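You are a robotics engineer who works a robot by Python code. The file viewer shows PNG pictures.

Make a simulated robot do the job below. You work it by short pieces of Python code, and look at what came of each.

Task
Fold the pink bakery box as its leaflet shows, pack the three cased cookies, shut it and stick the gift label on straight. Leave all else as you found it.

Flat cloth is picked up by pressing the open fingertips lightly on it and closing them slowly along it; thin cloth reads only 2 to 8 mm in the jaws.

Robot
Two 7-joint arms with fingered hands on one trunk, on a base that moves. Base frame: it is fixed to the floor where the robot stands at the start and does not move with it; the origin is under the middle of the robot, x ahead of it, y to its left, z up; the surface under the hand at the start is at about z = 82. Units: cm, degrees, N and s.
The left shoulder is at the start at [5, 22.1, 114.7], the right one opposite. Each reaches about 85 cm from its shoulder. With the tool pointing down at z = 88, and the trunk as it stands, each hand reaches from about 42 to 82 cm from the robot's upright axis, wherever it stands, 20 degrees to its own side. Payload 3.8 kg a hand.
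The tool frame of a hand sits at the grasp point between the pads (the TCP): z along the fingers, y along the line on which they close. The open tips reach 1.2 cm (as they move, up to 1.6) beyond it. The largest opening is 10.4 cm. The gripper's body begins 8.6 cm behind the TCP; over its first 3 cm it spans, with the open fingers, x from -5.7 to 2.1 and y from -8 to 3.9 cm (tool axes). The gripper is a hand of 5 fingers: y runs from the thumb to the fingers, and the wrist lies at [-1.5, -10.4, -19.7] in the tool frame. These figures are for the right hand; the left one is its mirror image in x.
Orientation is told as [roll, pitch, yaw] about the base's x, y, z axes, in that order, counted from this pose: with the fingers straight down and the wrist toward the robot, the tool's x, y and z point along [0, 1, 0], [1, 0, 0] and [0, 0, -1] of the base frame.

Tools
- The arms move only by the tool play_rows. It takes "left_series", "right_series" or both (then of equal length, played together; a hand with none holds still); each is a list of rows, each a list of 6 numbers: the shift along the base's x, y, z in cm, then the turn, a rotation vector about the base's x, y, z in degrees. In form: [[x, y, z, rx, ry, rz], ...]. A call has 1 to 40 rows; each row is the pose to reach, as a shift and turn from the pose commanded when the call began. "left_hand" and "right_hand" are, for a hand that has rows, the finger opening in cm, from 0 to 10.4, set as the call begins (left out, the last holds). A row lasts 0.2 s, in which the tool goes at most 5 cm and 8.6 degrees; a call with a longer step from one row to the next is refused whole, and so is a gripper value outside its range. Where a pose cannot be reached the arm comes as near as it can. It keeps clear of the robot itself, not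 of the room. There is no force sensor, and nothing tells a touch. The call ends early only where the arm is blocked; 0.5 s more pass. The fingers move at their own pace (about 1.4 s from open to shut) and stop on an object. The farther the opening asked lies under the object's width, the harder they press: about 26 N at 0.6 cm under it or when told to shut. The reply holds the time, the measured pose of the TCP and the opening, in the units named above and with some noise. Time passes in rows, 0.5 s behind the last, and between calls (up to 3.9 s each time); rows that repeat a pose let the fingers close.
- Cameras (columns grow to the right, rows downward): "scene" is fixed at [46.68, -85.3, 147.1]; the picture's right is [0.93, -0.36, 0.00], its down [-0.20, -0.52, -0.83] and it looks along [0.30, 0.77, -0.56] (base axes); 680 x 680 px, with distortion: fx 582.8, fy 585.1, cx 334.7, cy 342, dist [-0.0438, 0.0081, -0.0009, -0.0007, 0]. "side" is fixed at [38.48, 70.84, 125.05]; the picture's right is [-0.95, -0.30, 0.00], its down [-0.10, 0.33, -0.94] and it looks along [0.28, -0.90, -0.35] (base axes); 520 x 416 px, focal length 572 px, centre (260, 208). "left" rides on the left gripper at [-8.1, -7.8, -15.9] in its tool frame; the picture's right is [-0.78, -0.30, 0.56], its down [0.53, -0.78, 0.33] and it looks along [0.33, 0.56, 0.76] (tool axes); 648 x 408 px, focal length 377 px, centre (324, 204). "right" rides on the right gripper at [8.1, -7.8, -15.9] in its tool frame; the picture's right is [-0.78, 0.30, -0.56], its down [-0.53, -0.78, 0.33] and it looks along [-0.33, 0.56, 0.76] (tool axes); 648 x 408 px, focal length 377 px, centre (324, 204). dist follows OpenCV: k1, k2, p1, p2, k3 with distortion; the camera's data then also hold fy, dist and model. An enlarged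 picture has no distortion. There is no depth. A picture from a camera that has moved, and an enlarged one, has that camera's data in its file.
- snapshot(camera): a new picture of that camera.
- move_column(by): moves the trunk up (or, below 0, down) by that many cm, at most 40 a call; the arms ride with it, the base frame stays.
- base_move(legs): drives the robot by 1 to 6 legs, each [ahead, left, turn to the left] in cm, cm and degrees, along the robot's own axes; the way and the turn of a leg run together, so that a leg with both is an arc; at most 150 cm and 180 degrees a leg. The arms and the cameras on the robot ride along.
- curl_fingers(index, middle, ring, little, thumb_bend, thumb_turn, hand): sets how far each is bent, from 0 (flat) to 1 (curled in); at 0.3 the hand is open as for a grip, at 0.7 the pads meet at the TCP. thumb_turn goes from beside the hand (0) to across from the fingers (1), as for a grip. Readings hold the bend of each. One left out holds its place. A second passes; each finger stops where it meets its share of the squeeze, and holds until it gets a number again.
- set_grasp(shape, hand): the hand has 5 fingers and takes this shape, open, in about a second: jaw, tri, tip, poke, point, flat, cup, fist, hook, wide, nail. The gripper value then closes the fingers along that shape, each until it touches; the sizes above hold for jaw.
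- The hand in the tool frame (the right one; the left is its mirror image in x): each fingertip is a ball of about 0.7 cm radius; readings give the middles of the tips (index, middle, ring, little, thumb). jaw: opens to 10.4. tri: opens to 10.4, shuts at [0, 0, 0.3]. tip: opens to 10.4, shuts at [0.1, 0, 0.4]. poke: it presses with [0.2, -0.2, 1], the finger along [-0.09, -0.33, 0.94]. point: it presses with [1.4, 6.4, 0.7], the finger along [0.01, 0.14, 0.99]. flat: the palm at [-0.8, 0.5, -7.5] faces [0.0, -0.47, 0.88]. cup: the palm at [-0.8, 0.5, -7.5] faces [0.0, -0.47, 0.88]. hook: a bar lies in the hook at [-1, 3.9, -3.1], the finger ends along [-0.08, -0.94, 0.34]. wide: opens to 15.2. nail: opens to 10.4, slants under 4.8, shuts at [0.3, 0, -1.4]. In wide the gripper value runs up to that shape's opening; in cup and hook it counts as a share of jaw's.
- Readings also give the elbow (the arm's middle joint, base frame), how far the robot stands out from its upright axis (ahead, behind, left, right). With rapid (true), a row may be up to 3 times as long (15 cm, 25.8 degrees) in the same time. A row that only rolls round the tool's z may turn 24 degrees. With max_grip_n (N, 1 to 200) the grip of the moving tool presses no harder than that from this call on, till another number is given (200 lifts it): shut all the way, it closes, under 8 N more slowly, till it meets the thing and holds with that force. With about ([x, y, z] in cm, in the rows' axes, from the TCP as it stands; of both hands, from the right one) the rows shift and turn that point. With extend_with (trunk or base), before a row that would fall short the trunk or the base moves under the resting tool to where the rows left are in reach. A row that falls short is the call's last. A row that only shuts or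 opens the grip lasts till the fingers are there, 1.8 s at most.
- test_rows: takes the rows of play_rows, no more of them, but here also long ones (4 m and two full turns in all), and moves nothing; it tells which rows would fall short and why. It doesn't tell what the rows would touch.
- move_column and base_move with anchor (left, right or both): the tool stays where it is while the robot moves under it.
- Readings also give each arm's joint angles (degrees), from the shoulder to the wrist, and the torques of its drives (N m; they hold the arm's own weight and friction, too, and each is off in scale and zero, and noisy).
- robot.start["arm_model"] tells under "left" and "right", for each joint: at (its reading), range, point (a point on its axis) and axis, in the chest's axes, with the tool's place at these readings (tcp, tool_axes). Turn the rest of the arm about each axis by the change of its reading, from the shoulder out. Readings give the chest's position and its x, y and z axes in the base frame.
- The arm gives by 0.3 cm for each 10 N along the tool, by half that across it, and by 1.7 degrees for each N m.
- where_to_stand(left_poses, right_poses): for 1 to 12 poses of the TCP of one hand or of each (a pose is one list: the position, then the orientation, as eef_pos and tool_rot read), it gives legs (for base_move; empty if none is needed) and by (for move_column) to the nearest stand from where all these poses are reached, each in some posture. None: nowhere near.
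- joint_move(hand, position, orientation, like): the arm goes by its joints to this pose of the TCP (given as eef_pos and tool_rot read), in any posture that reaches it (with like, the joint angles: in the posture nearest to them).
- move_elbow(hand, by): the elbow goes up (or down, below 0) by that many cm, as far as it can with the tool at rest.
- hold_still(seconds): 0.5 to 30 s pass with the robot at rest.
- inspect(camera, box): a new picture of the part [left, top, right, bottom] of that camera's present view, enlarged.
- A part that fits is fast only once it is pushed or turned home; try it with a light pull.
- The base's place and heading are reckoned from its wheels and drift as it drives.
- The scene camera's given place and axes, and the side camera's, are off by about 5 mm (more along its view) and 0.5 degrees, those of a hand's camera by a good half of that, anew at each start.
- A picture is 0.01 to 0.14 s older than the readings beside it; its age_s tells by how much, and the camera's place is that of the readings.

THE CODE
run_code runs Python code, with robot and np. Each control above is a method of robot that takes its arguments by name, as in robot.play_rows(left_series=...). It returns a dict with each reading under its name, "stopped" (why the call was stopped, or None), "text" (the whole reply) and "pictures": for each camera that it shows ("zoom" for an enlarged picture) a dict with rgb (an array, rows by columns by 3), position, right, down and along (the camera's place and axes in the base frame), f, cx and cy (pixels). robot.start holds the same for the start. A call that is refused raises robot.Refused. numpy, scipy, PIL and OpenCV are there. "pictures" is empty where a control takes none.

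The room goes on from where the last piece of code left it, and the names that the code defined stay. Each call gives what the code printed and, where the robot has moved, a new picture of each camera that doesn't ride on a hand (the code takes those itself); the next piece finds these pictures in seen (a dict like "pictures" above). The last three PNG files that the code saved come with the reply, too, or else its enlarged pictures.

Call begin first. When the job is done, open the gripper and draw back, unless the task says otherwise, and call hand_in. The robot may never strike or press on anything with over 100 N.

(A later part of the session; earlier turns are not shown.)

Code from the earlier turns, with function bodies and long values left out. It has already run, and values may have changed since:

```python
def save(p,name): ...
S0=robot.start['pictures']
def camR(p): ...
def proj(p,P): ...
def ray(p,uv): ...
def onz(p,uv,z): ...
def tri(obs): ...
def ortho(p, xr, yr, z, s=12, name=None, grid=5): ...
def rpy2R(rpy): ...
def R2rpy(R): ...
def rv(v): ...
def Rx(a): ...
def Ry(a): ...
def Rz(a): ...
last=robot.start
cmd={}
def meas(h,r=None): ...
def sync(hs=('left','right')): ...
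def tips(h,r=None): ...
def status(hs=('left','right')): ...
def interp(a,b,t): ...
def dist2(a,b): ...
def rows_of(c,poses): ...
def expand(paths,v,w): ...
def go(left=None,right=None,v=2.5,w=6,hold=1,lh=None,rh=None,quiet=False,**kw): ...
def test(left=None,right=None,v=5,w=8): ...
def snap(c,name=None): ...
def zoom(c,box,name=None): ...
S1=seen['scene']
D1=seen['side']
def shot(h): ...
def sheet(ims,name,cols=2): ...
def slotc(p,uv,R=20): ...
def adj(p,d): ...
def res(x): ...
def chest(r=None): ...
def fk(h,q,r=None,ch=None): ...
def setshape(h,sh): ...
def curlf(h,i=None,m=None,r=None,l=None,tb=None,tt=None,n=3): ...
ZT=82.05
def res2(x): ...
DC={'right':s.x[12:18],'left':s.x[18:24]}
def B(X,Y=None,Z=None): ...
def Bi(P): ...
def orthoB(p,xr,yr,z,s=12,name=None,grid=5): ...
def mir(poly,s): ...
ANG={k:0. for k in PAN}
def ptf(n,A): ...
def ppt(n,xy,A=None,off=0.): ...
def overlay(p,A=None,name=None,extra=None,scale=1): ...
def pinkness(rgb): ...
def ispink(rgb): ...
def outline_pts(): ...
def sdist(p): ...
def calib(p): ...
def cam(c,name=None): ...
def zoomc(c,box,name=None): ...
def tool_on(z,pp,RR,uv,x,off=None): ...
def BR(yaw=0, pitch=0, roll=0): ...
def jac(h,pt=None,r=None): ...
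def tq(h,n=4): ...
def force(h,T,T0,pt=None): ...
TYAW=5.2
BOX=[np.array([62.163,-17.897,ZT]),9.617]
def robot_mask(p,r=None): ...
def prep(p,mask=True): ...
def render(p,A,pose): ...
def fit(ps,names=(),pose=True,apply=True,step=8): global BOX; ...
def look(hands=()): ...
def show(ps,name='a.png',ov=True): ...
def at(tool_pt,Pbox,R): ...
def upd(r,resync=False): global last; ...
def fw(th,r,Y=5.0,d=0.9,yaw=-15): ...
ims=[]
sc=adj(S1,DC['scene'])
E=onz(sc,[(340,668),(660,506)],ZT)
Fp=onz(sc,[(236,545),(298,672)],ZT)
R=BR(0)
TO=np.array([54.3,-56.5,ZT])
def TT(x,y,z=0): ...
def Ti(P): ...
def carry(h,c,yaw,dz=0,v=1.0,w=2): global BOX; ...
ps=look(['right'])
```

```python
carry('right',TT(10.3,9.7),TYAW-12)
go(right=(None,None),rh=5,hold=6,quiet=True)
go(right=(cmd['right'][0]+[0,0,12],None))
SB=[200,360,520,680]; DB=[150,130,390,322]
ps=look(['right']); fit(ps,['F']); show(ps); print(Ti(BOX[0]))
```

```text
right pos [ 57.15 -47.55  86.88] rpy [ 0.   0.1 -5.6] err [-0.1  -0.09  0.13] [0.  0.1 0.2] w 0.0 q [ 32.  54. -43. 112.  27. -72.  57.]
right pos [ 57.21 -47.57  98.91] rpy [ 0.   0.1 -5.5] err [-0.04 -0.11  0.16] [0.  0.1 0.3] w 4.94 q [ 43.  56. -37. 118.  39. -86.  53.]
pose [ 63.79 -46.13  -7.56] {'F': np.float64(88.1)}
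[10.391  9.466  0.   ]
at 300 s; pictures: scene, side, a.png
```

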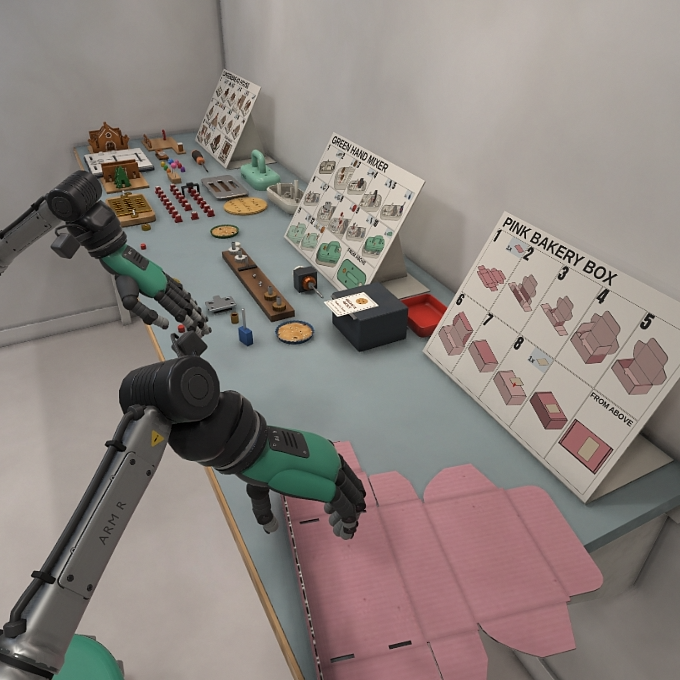

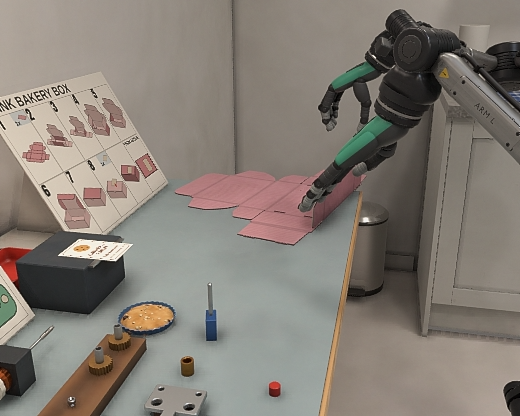

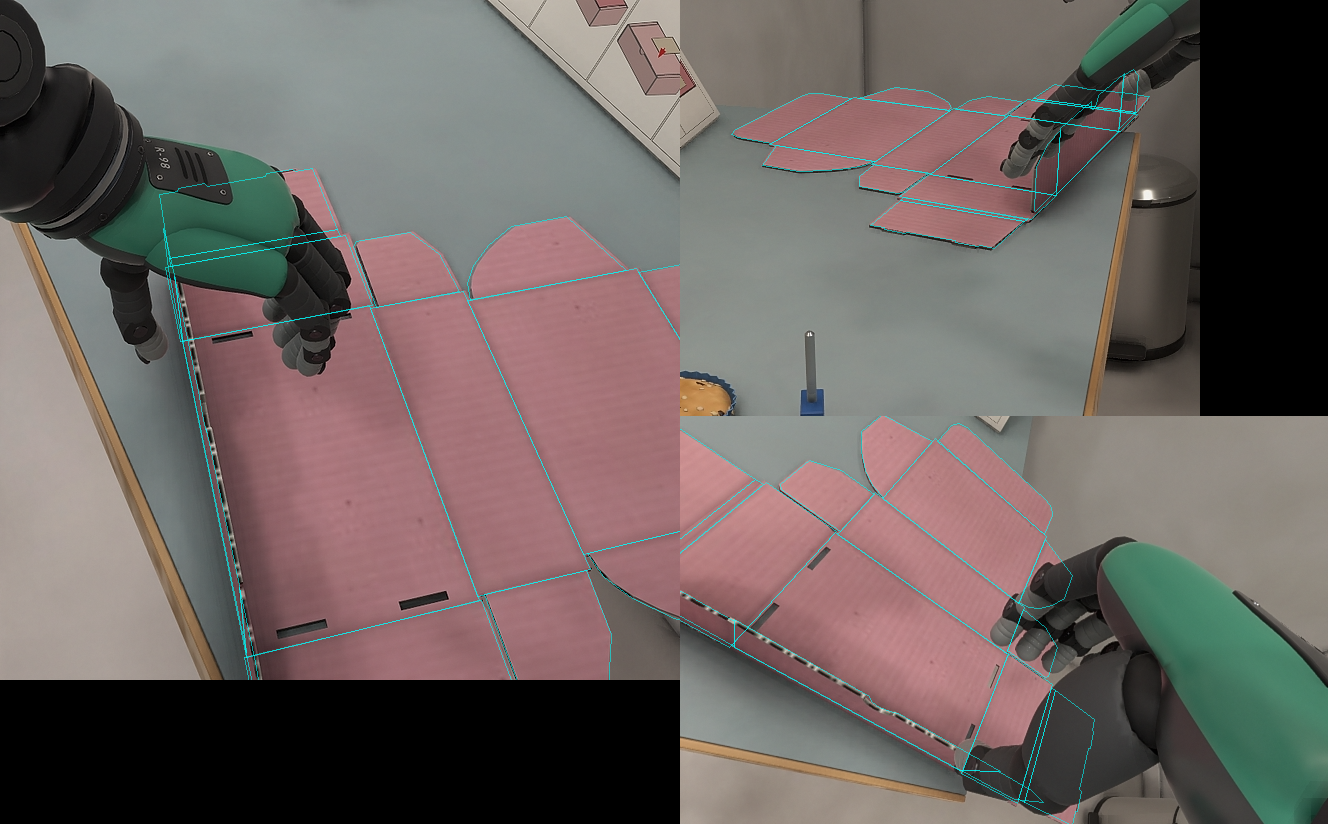

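```python
sd=adj(D1,DC['side']); print(onz(sd,[(423,336),(519,345),(372,296)],0))
go(right=([52,-48,104],rpy2R([0,0,15])),left=([46,-3,102],None))
def drive(P,head):
    x,y,h=last['robot x, y, heading']; d=(np.array([P[0]-x,P[1]-y,0]))@Rz(h+(head-h)/2)
    r=upd(robot.base_move(legs=[[float(d[0]),float(d[1]),float(head-h)]]),True); print(last['robot x, y, heading'])
drive(TT(-37,2),5.2)
upd(robot.move_column(by=-8),True); print(last['chest position']); status()
```

```text
[[  36.592 -131.168    0.   ]
 [   1.497 -135.857    0.   ]
 [  59.791 -157.197   -0.   ]]
left pos [ 46.09  -2.94 101.96] rpy [  0.1  15.  -18. ] err [ 0.09  0.06 -0.04] [ 0.1 -0.   0.2] w 5.13 q [  41.   47.  -24.  120.   59. -102.   20.]
right pos [ 51.98 -48.19 104.02] rpy [-0.1  0.  15.1] err [-0.02 -0.19  0.02] [-0.1 -0.   0.1] w 4.94 q [ 39.  70. -27. 128.  61. -78.  36.]
[17.57, -57.76, 5.5]
[18.76, -57.65, 114.05]
left pos [ 58.17 -33.01  94.15] rpy [  0.1  14.7 -17.8] err [0. 0. 0.] [0. 0. 0.] w 5.14 q [  43.   50.  -22.  126.   62. -102.   23.]
right pos [ 64.47 -78.04  96.21] rpy [-0.1 -0.1 15.5] err [0. 0. 0.] [0. 0. 0.] w 4.94 q [ 34.  71. -16. 133.  62. -80.  37.]
at 306 s; pictures: scene, side
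```

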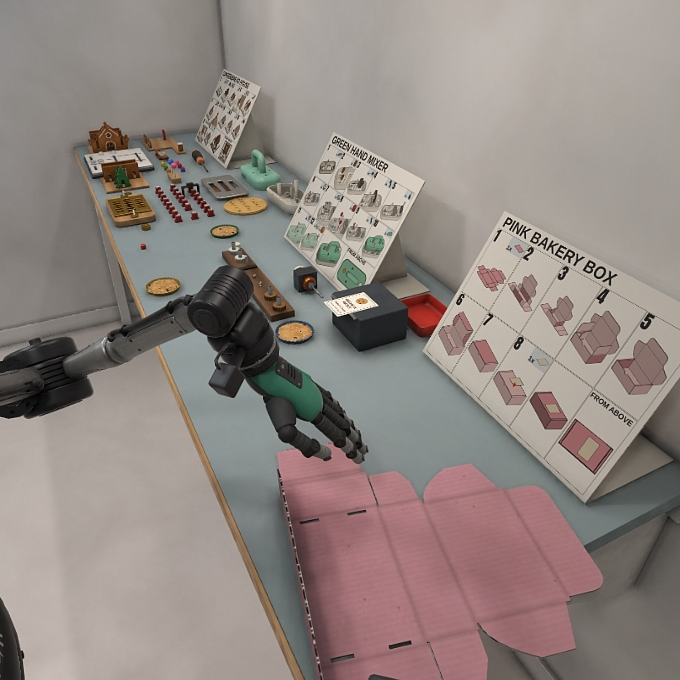

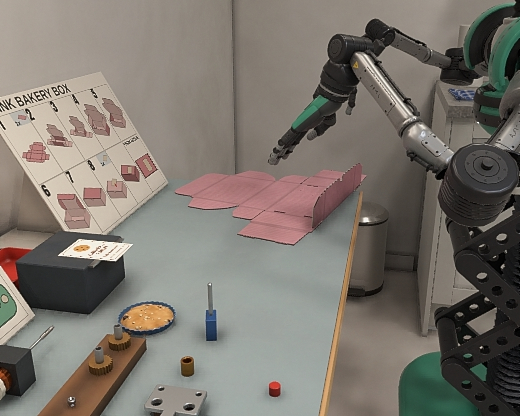

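```python
DR=[np.eye(3),np.zeros(3)]   # fixed-camera frame -> present reckoned frame
def drift(p):
    q=dict(p); q['position']=DR[0]@np.array(p['position'])+DR[1]
    for k in ('right','down','along'): q[k]=DR[0]@np.array(p[k])
    return q
def cam(c,name=None):
    p=adj(snap(c,name),DC[c]); return drift(p) if c in('scene','side') else p
def zoomc(c,box,name=None):
    p=adj(zoom(c,box,name),DC[c]); return drift(p) if c in('scene','side') else p
def redrift(old,new):
    global DR,TO,TYAW
    dR=Rz(new[1]-old[1]); dt=new[0]-dR@old[0]
    DR=[dR@DR[0],dR@DR[1]+dt]; TO=dR@TO+dt; TYAW+=new[1]-old[1]
    print('drift',new[0]-old[0],new[1]-old[1])
setshape('left','jaw')
go(left=(B(-4,12,20),BR(-5,10)),right=(B(0,-16,20),BR(35,10)))
upd(robot.hold_still(seconds=0.6))
old=[BOX[0].copy(),BOX[1]]
ps=[prep(cam('left')),prep(cam('right'))]
fit(ps[:1],['F'],apply=False); fit(ps[1:],['F'],apply=False); fit(ps,['F'])
sheet([overlay(p) for p in ps],'a.png')
```

```text
left pos [ 61.41 -33.8  101.78] rpy [ -0.2  10.3 -12.5] err [ 0.01 -0.09 -0.27] [-0.1  0.3  0.1] w 10.26 q [  64.   52.  -31.  120.   68. -103.   31.]
right pos [ 61.64 -62.05 101.92] rpy [ 0.  10.1 27.6] err [-0.05 -0.06 -0.13] [-0.   0.1  0.2] w 4.94 q [  75.   38.  -47.  122.   66. -105.   45.]
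pose [ 63.36 -45.13  -7.8 ] {'F': np.float64(85.2)}
pose [ 63.32 -45.27  -8.25] {'F': np.float64(90.7)}
pose [ 63.3  -45.27  -8.07] {'F': np.float64(89.5)}
at 311 s; pictures: scene, side, a.png
```

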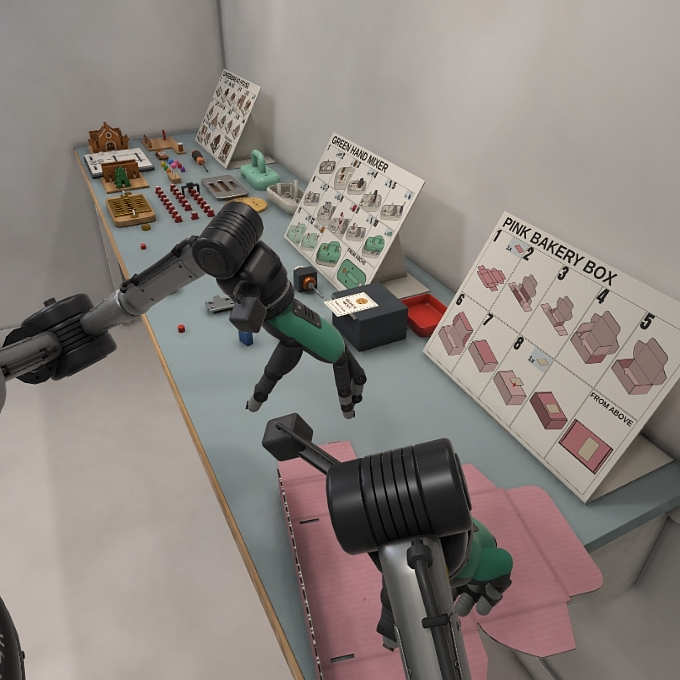

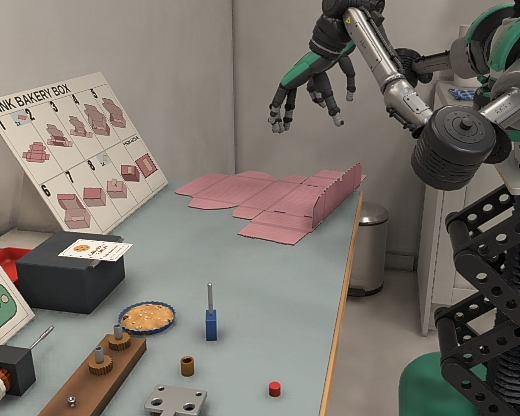

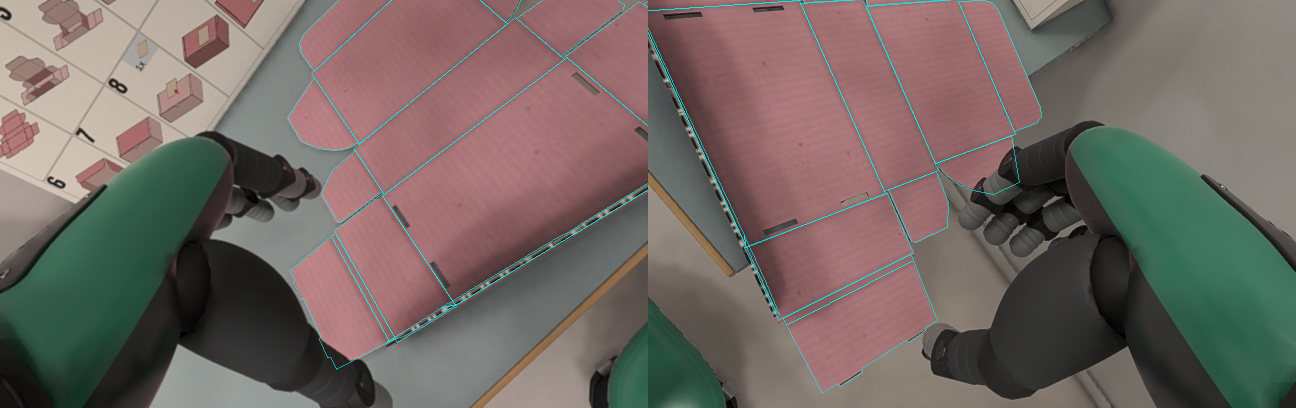

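```python
redrift(old,BOX)
print(Bi(onz(ps[1],[(383,75),(462,24),(87,276)],ZT)), Bi(TT(0,0)),Bi(TT(22,0)),Bi(TT(45,0)))
def Rfd(f,d):
    # flat hand: finger direction f and back-of-hand direction d, both in the box frame
    f=np.array(f,float); f/=np.linalg.norm(f); d=np.array(d,float); d-=f*(f@d); d/=np.linalg.norm(d)
    a=np.array([0,0.883,0.469]); b=np.array([0,0.469,-0.883])
    return Rz(BOX[1])@np.array([f,d,np.cross(f,d)]).T@np.array([a,b,np.cross(a,b)])
curlf('right',0,0,0,0,0.3,1.0,n=5)
IT=np.array(last['right_fingertips'][0])
def kw_(th,r=5.0,Y=-8.8,d=0.9):
    t=np.radians(th); n=np.array([-np.sin(t),0,np.cos(t)]); e=np.array([np.cos(t),0,np.sin(t)])
    ps_=np.radians(0.45*max(th,0))
    f=np.array([0,1,0])*np.cos(np.radians(7))+n*np.sin(np.radians(7))
    return at(IT,np.array([6.4,Y,0.2])+r*e-d*n,Rfd(f,[-np.sin(ps_),0,np.cos(ps_)]))
R0_=kw_(0)[1]
pre=[at(IT,[14,-20,10],R0_),at(IT,[14,-20,-2.3],R0_),at(IT,[11.4,-12,-2.3],R0_),at(IT,[11.4,-9.0,-2.0],R0_)]
arc=[kw_(t,Y=np.interp(t,[0,20,35],[-9.0,-9.0,-7.5])) for t in range(0,124,4)]
print(test(right=pre+arc))
Rl=BR(0)
print(test(left=[(B(-4.2,0,10),Rl),(B(-4.2,0,0.6),Rl)]))
```

```text
drift [-0.488  0.859  0.   ] -0.5152283183073951
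[[ 32.404  -2.25    0.   ]
 [ 54.682   2.782   0.   ]
 [ -7.975 -12.041   0.   ]] [ -8.044 -11.527   0.   ] [13.413 -6.668  0.   ] [35.845 -1.588  0.   ]
right [0.01, 0.0, 0.03, 0.0, 0.31, 0.99] [[1.14, 9.55, -2.39], [-1.11, 10.63, -1.91], [-3.15, 9.4, -2.2], [-5.36, 7.6, -3.64], [0.07, -5.92, 0.26]]
every row is in reach
right fingertips at the last pose, as now bent (base frame): [[66.9, -53.3, 86.8], [68.2, -52.1, 88.6], [69.6, -53.2, 90.2], [70.6, -55.4, 92.3], [74.8, -66.3, 82.9]]
every row is in reach
left fingertips at the last pose, as now bent (base frame): [[64.7, -46.0, 82.1], [65.2, -44.4, 82.1], [65.5, -42.7, 82.5], [65.5, -41.2, 84.4], [53.4, -43.9, 82.4]]
at 317 s; pictures: scene, side
```

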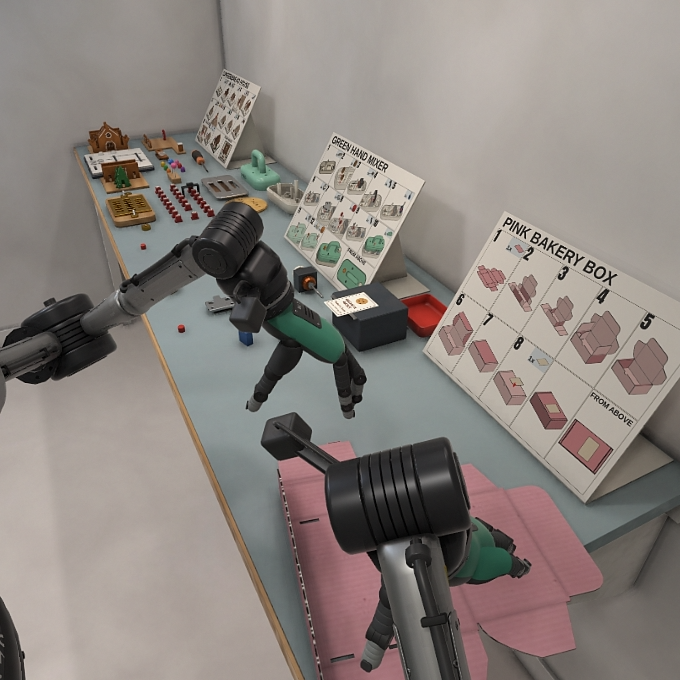

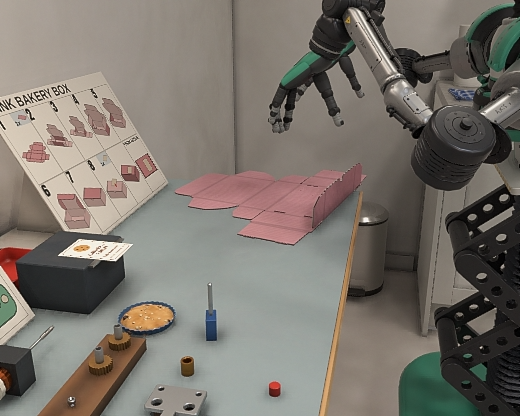

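```python
go(right=[(B(6,-26,16),BR(65,-10))]+pre[:1],quiet=True)
curlf('left',0.3,0.3,0.3,0.3,0.0,1.0)
go(left=[(B(-4.9,-0.5,12),Rl),(B(-4.9,-0.5,2.4),Rl)],quiet=True); T0=tq('left',3)
for Z in (1.4,0.9,0.5):
    go(left=(B(-4.9,-0.5,Z),Rl),v=0.4,quiet=True); print(Z,force('left',tq('left',3),T0,tips('left')[1]),Bi(tips('left'))[:3].ravel())
go(right=pre[1:3],v=1.5,quiet=True); go(right=pre[3:],v=0.8)
print(Bi(tips('right')))
ps=look(['left','right']); show(ps)
```

```text
left [0.31, 0.3, 0.3, 0.3, 0.0, 1.0] [[-0.57, 5.73, 0.31], [1.12, 5.84, 0.35], [2.73, 5.98, 0.05], [4.32, 5.73, -1.86], [-0.22, -7.7, -0.81]]
1.4 [ 0.046 -0.101  1.745] [ 0.893 -1.136  1.123  1.01   0.503  1.034  1.156  2.164  1.366]
0.9 [-0.893  1.106  8.495] [ 1.138 -1.125  1.104  1.163  0.624  1.018  1.292  2.255  1.354]
0.5 [-1.949  0.727 13.55 ] [ 1.195 -1.106  1.162  1.185  0.645  0.997  1.343  2.233  1.429]
right pos [ 73.59 -62.41  72.38] rpy [ -0.1 -34.9  81.9] err [ 0.04 -0.08 -0.24] [-0.1 -0.1 -0.1] w 14.31 q [ 38.  26. -31.  60. 111. -64. -94.]
[[ 11.451  -9.056  -2.247]
 [ 13.703  -7.899  -2.02 ]
 [ 15.741  -9.076  -2.483]
 [ 17.987 -11.3    -1.919]
 [ 12.581 -20.378 -13.301]]
at 341 s; pictures: scene, side, a.png
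```

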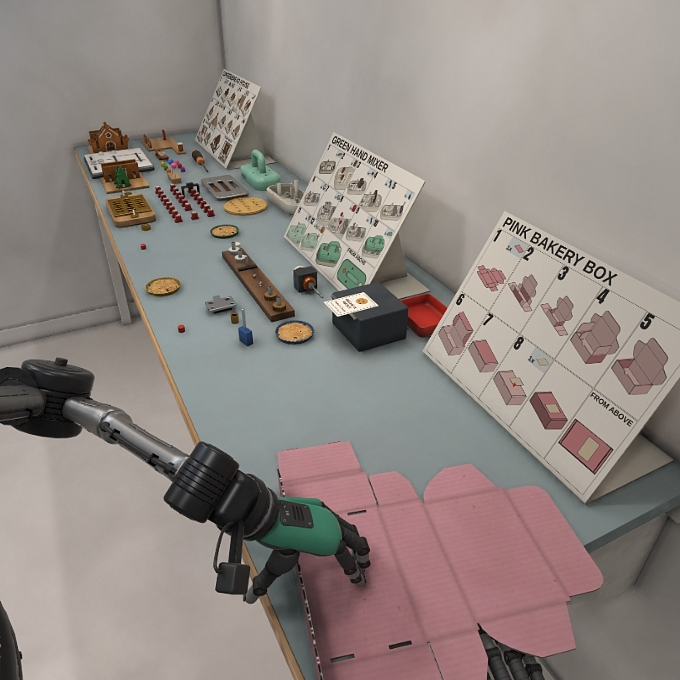

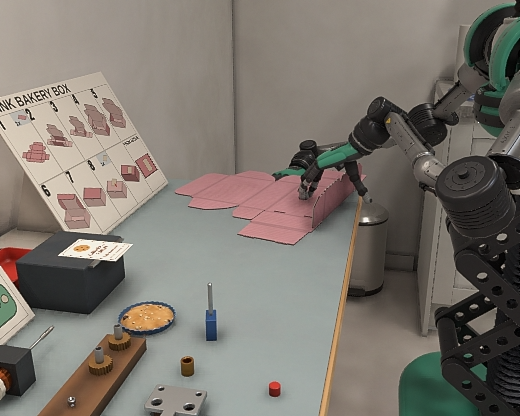

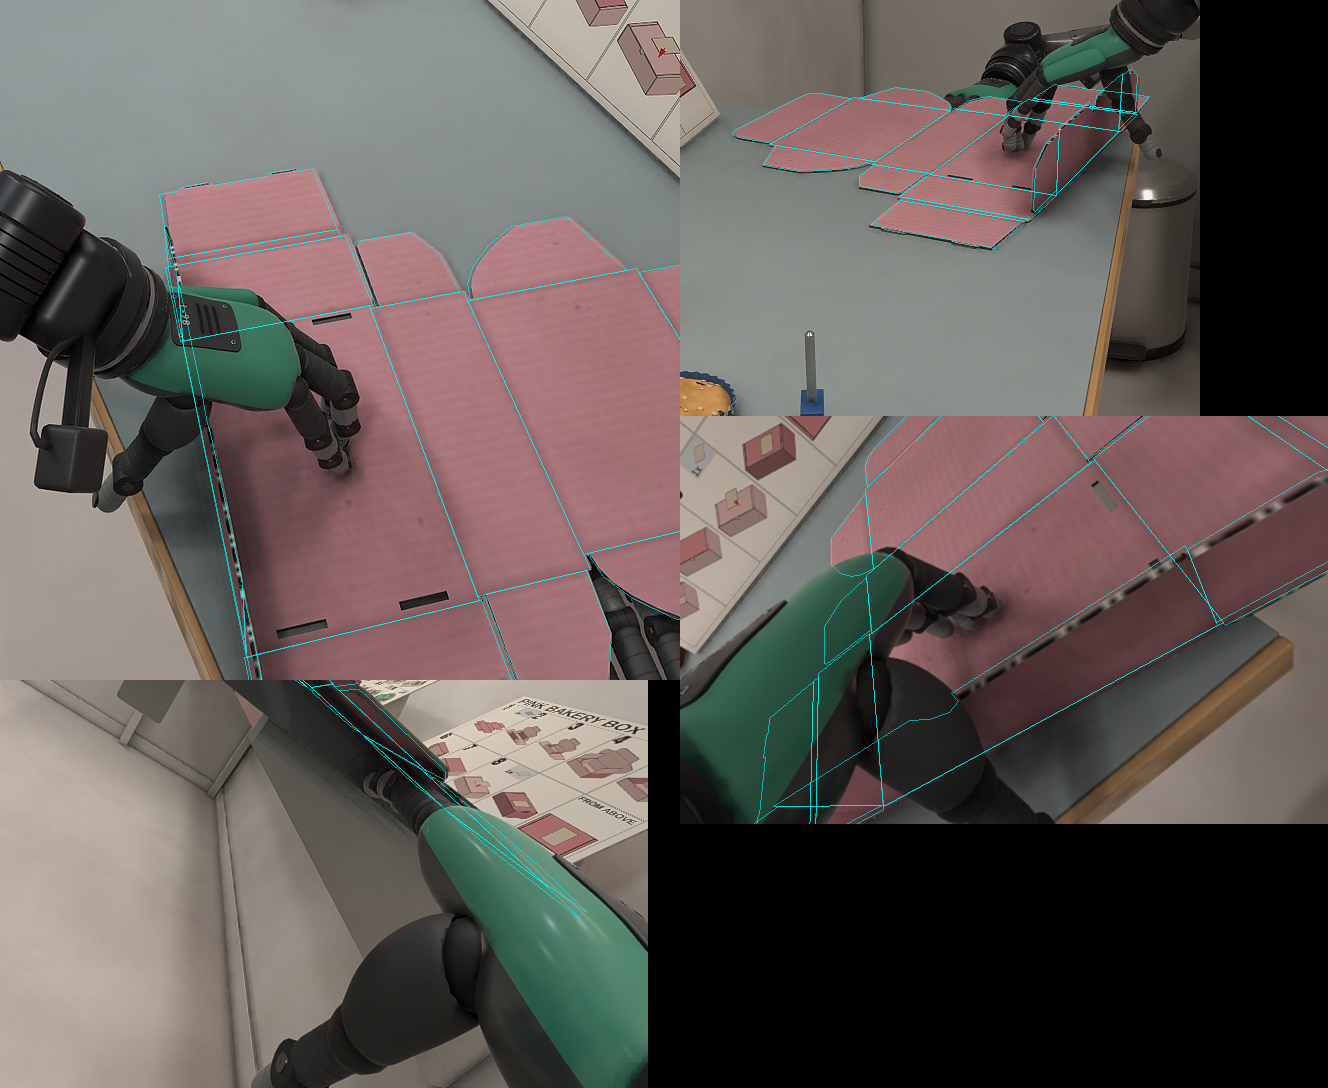

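```python
go(left=(B(-4.9,-0.5,0.3),Rl),v=0.4,quiet=True)
go(right=arc[:16],v=0.7,w=3)
print(Bi(tips('right')))
ANG['K']=58
ps=look(['left','right']); fit(ps,['K','lid']); show(ps)
```

```text
right pos [ 75.9  -61.1   80.44] rpy [-30.8 -28.1 101.7] err [0.31 0.07 0.1 ] [-0.   0.1 -0.2] w 14.4 q [  36.   32.  -29.   81.  104.  -55. -101.]
[[  9.748  -7.407   4.277]
 [ 11.807  -6.136   5.444]
 [ 13.886  -6.888   6.303]
 [ 15.788  -9.177   7.528]
 [ 16.564 -18.821  -4.62 ]]
pose [ 63.3  -44.98  -8.99] {'K': np.float64(62.6), 'lid': np.float64(-0.9)}
at 346 s; pictures: scene, side, a.png
```

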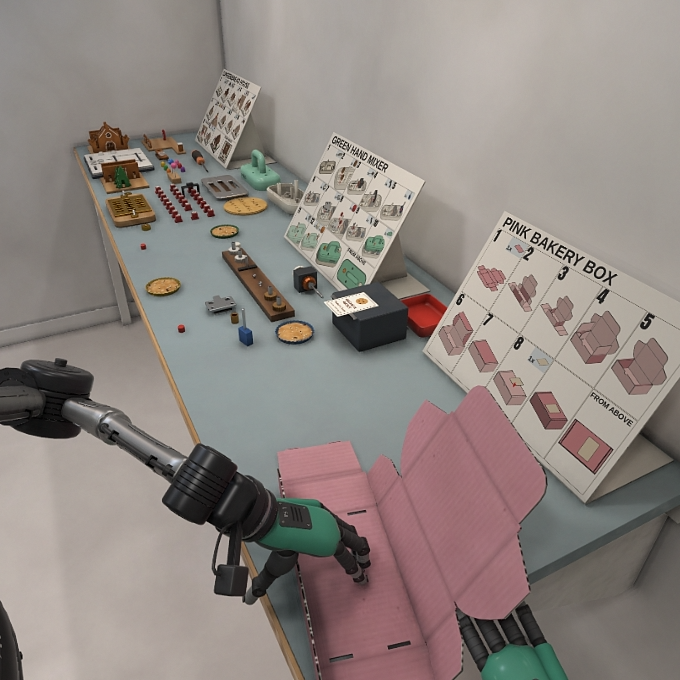

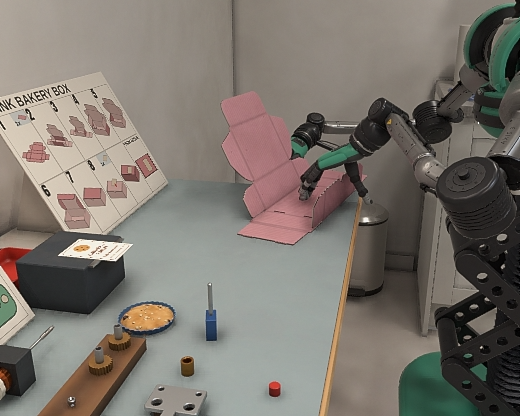

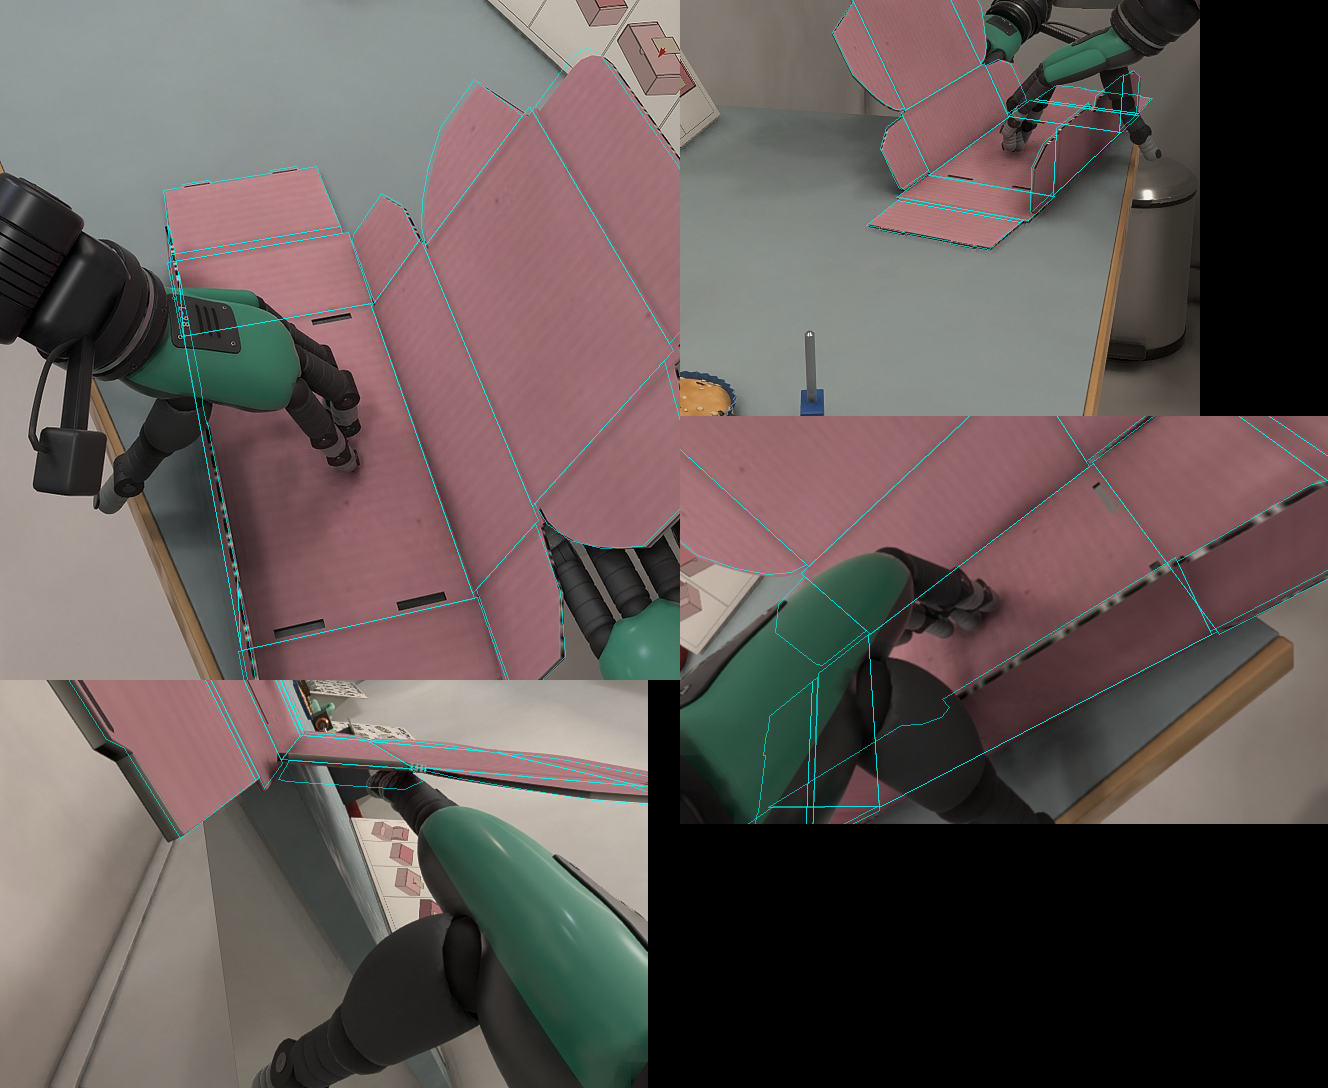

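```python
BOX=[np.array([63.27,-45.22,ZT]),-8.25]
DB=[170,70,390,250]
go(right=arc[16:30],v=0.7,w=3,hold=3)
print(Bi(tips('right')))
ANG['K']=114
ps=look(['left','right']); fit(ps[:2],['K','lid'],pose=False); show(ps)
```

```text
right pos [ 72.96 -61.1   84.26] rpy [-54.1 -14.2 110.3] err [ 0.09 -0.05 -0.1 ] [ 0.2  0.  -0.3] w 14.34 q [  25.   40.  -28.  103.   94.  -41. -110.]
[[  5.307  -7.552   5.236]
 [  6.309  -6.203   6.849]
 [  7.809  -6.867   8.562]
 [  8.976  -9.045  10.623]
 [ 14.799 -19.384   0.602]]
pose [ 63.27 -45.22  -8.25] {'K': np.float64(113.8), 'lid': np.float64(0.2)}
at 350 s; pictures: scene, side, a.png
```

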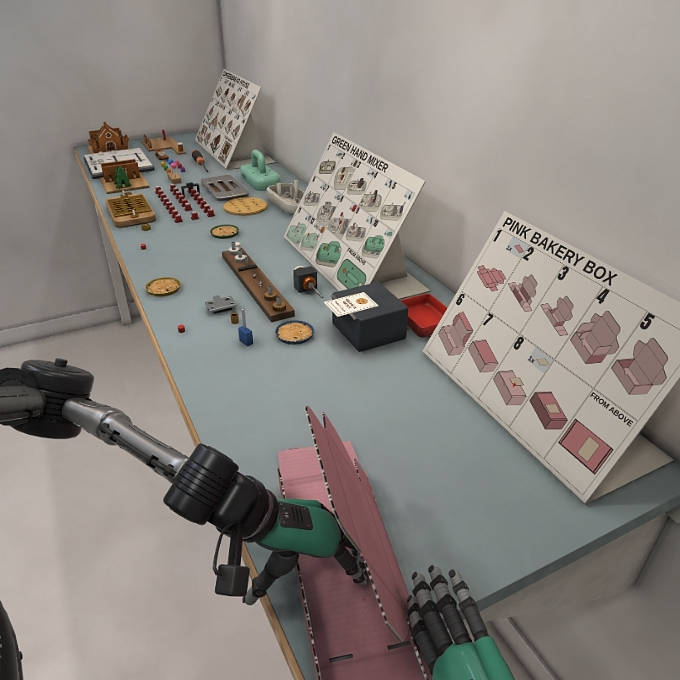

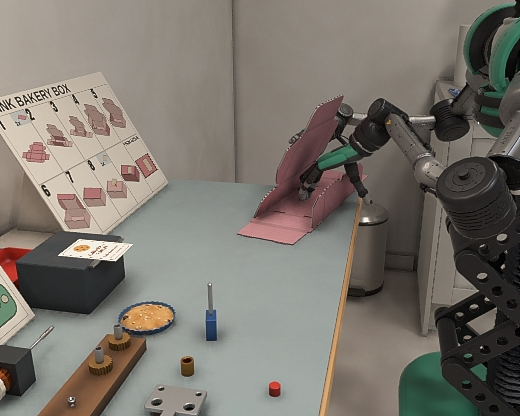

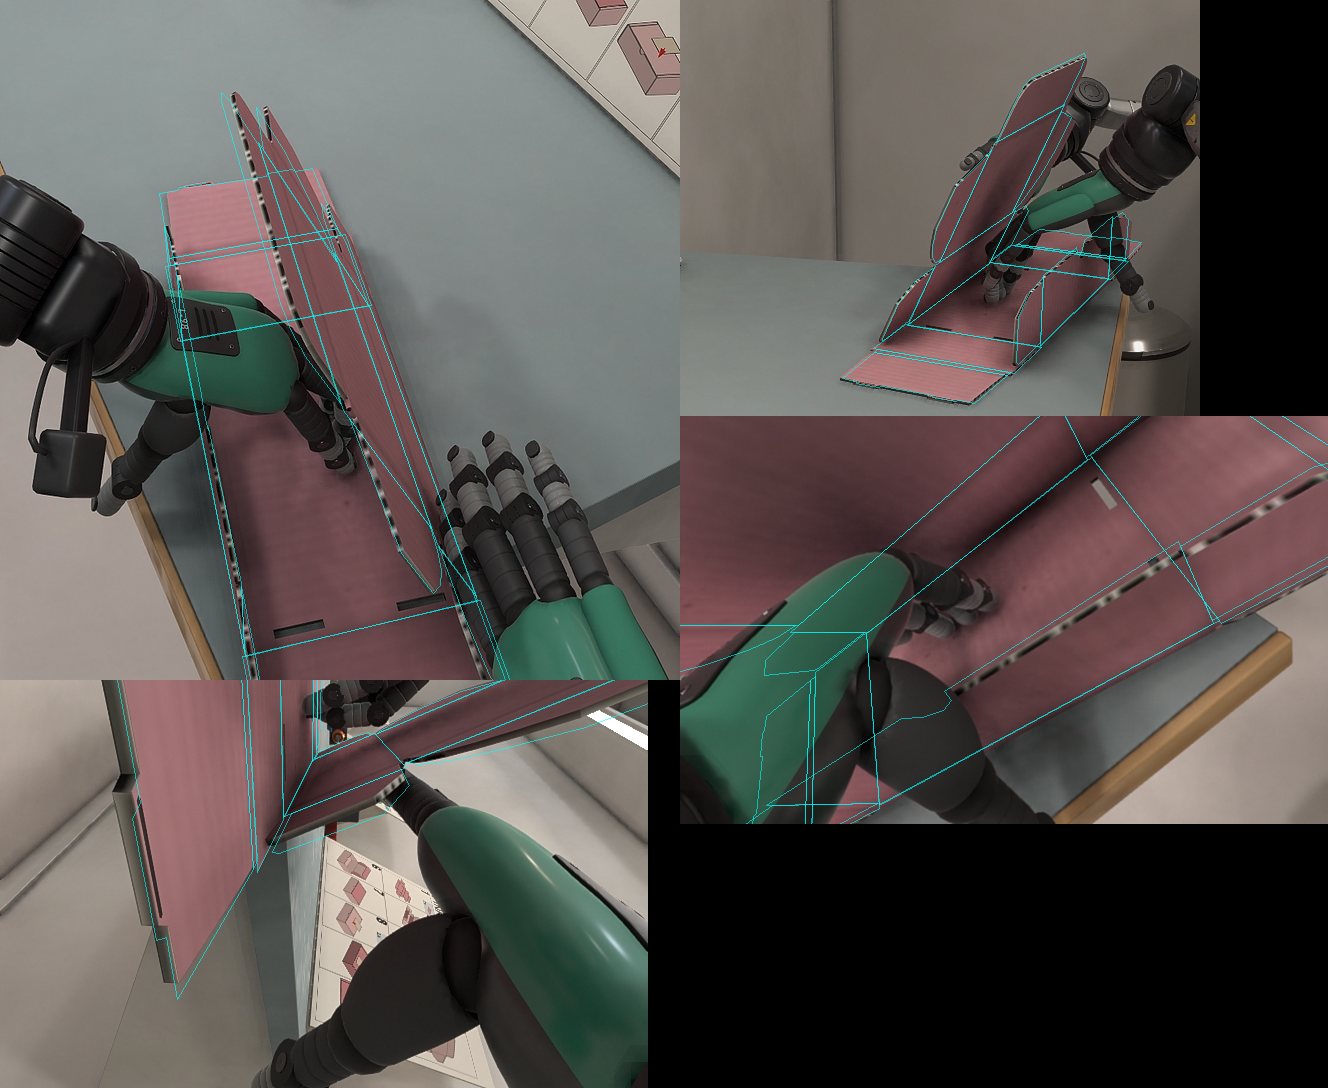

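```python
go(right=[kw_(t,Y=-7.5) for t in range(112,67,-4)],v=0.7,w=3,hold=5)
ANG['K']=84
ps=look(['left','right']); fit(ps[:3],['K','lid','F'],pose=False); show(ps)
```

```text
right pos [ 75.39 -61.22  80.9 ] rpy [-34.6 -26.1 103.6] err [ 0.07 -0.07 -0.22] [-0.2 -0.1 -0.1] w 14.38 q [  34.   33.  -29.   84.  103.  -53. -102.]
pose [ 63.27 -45.22  -8.25] {'K': np.float64(74.8), 'lid': np.float64(1.8), 'F': np.float64(84.7)}
at 354 s; pictures: scene, side, a.png
```

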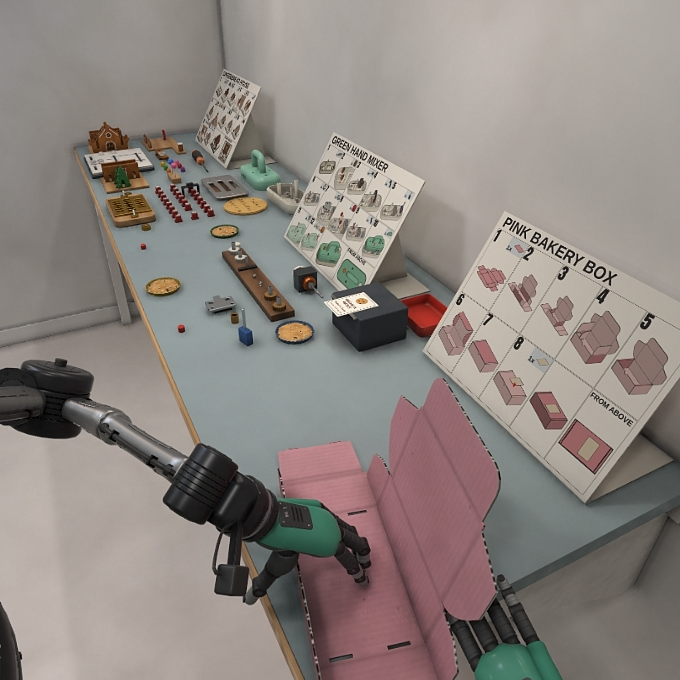

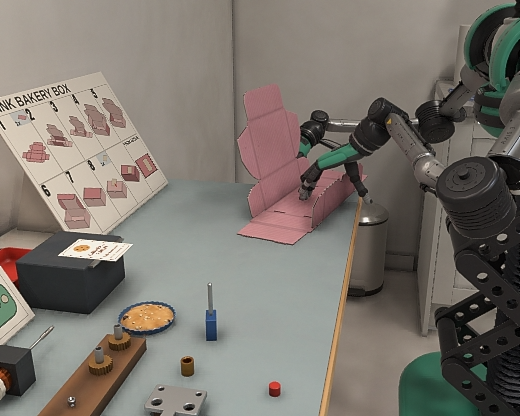

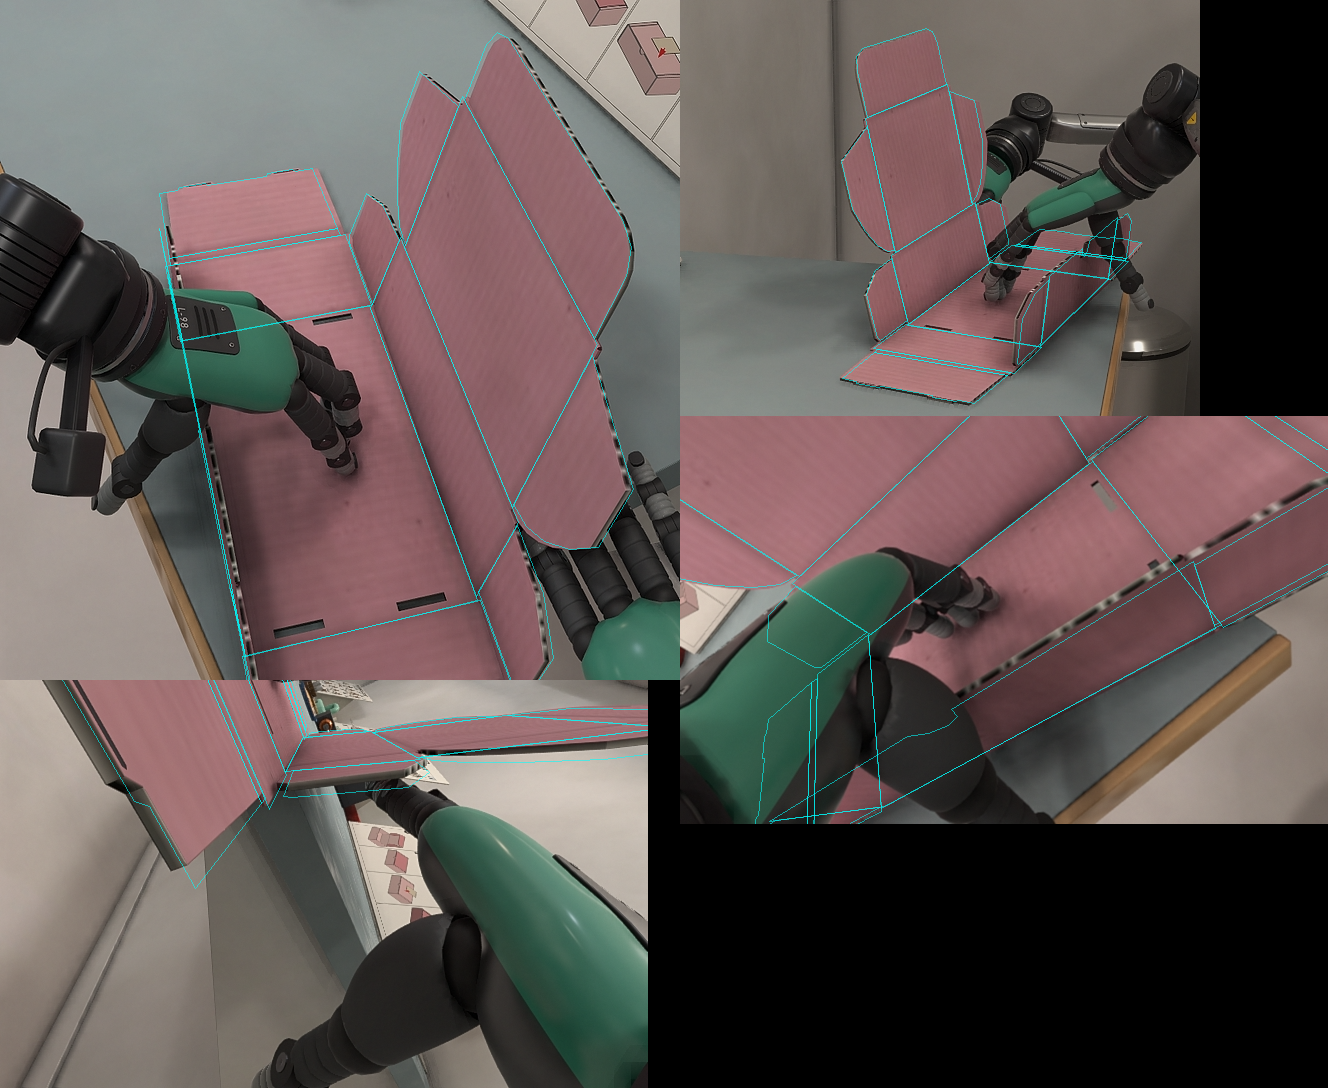

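```python
ANG['F']=87.5
Rl=BR(0)
go(left=(B(-4.9,-0.5,2.2),Rl),v=0.5,quiet=True); go(left=(B(-7.0,-0.5,2.2),Rl),v=1,quiet=True); go(left=(B(-7.0,-0.5,0.35),Rl),v=0.4)
go(right=[kw_(t,Y=-7.5) for t in list(range(72,129,4))+[130]],v=0.7,w=3,hold=3)
ANG['K']=128
ps=look(['left','right']); fit(ps[:2],['K','lid'],pose=False); sheet([overlay(ps[1]),overlay(ps[2])],'b.png')
go(right=[kw_(t,Y=-7.5) for t in range(126,70,-4)],v=0.7,w=3,hold=5)
ANG['K']=88
ps=look(['left','right']); fit(ps[:3],['K','lid'],pose=False); show(ps[:3])
```

```text
left pos [ 56.41 -44.66  83.3 ] rpy [ 0.3 -2.2 -7.9] err [0.14 0.05 0.9 ] [-0.  -2.2  0.4] w 12.28 q [ 40.  51. -56. 138.  22. -82.  57.]
right pos [ 71.84 -61.06  84.68] rpy [-59.1 -10.8 110.6] err [-0.   -0.07 -0.05] [ 0.4  0.5 -0.4] w 14.44 q [  22.   42.  -28.  108.   90.  -36. -111.]
pose [ 63.27 -45.22  -8.25] {'K': np.float64(125.8), 'lid': np.float64(-0.1)}
right pos [ 75.1  -61.08  81.51] rpy [-37.4 -24.8 105.1] err [-0.02  0.06 -0.17] [-0.1 -0.3  0. ] w 14.39 q [  34.   34.  -29.   87.  102.  -52. -104.]
pose [ 63.27 -45.22  -8.25] {'K': np.float64(90.1), 'lid': np.float64(0.2)}
at 367 s; pictures: scene, side, b.png, a.png
```

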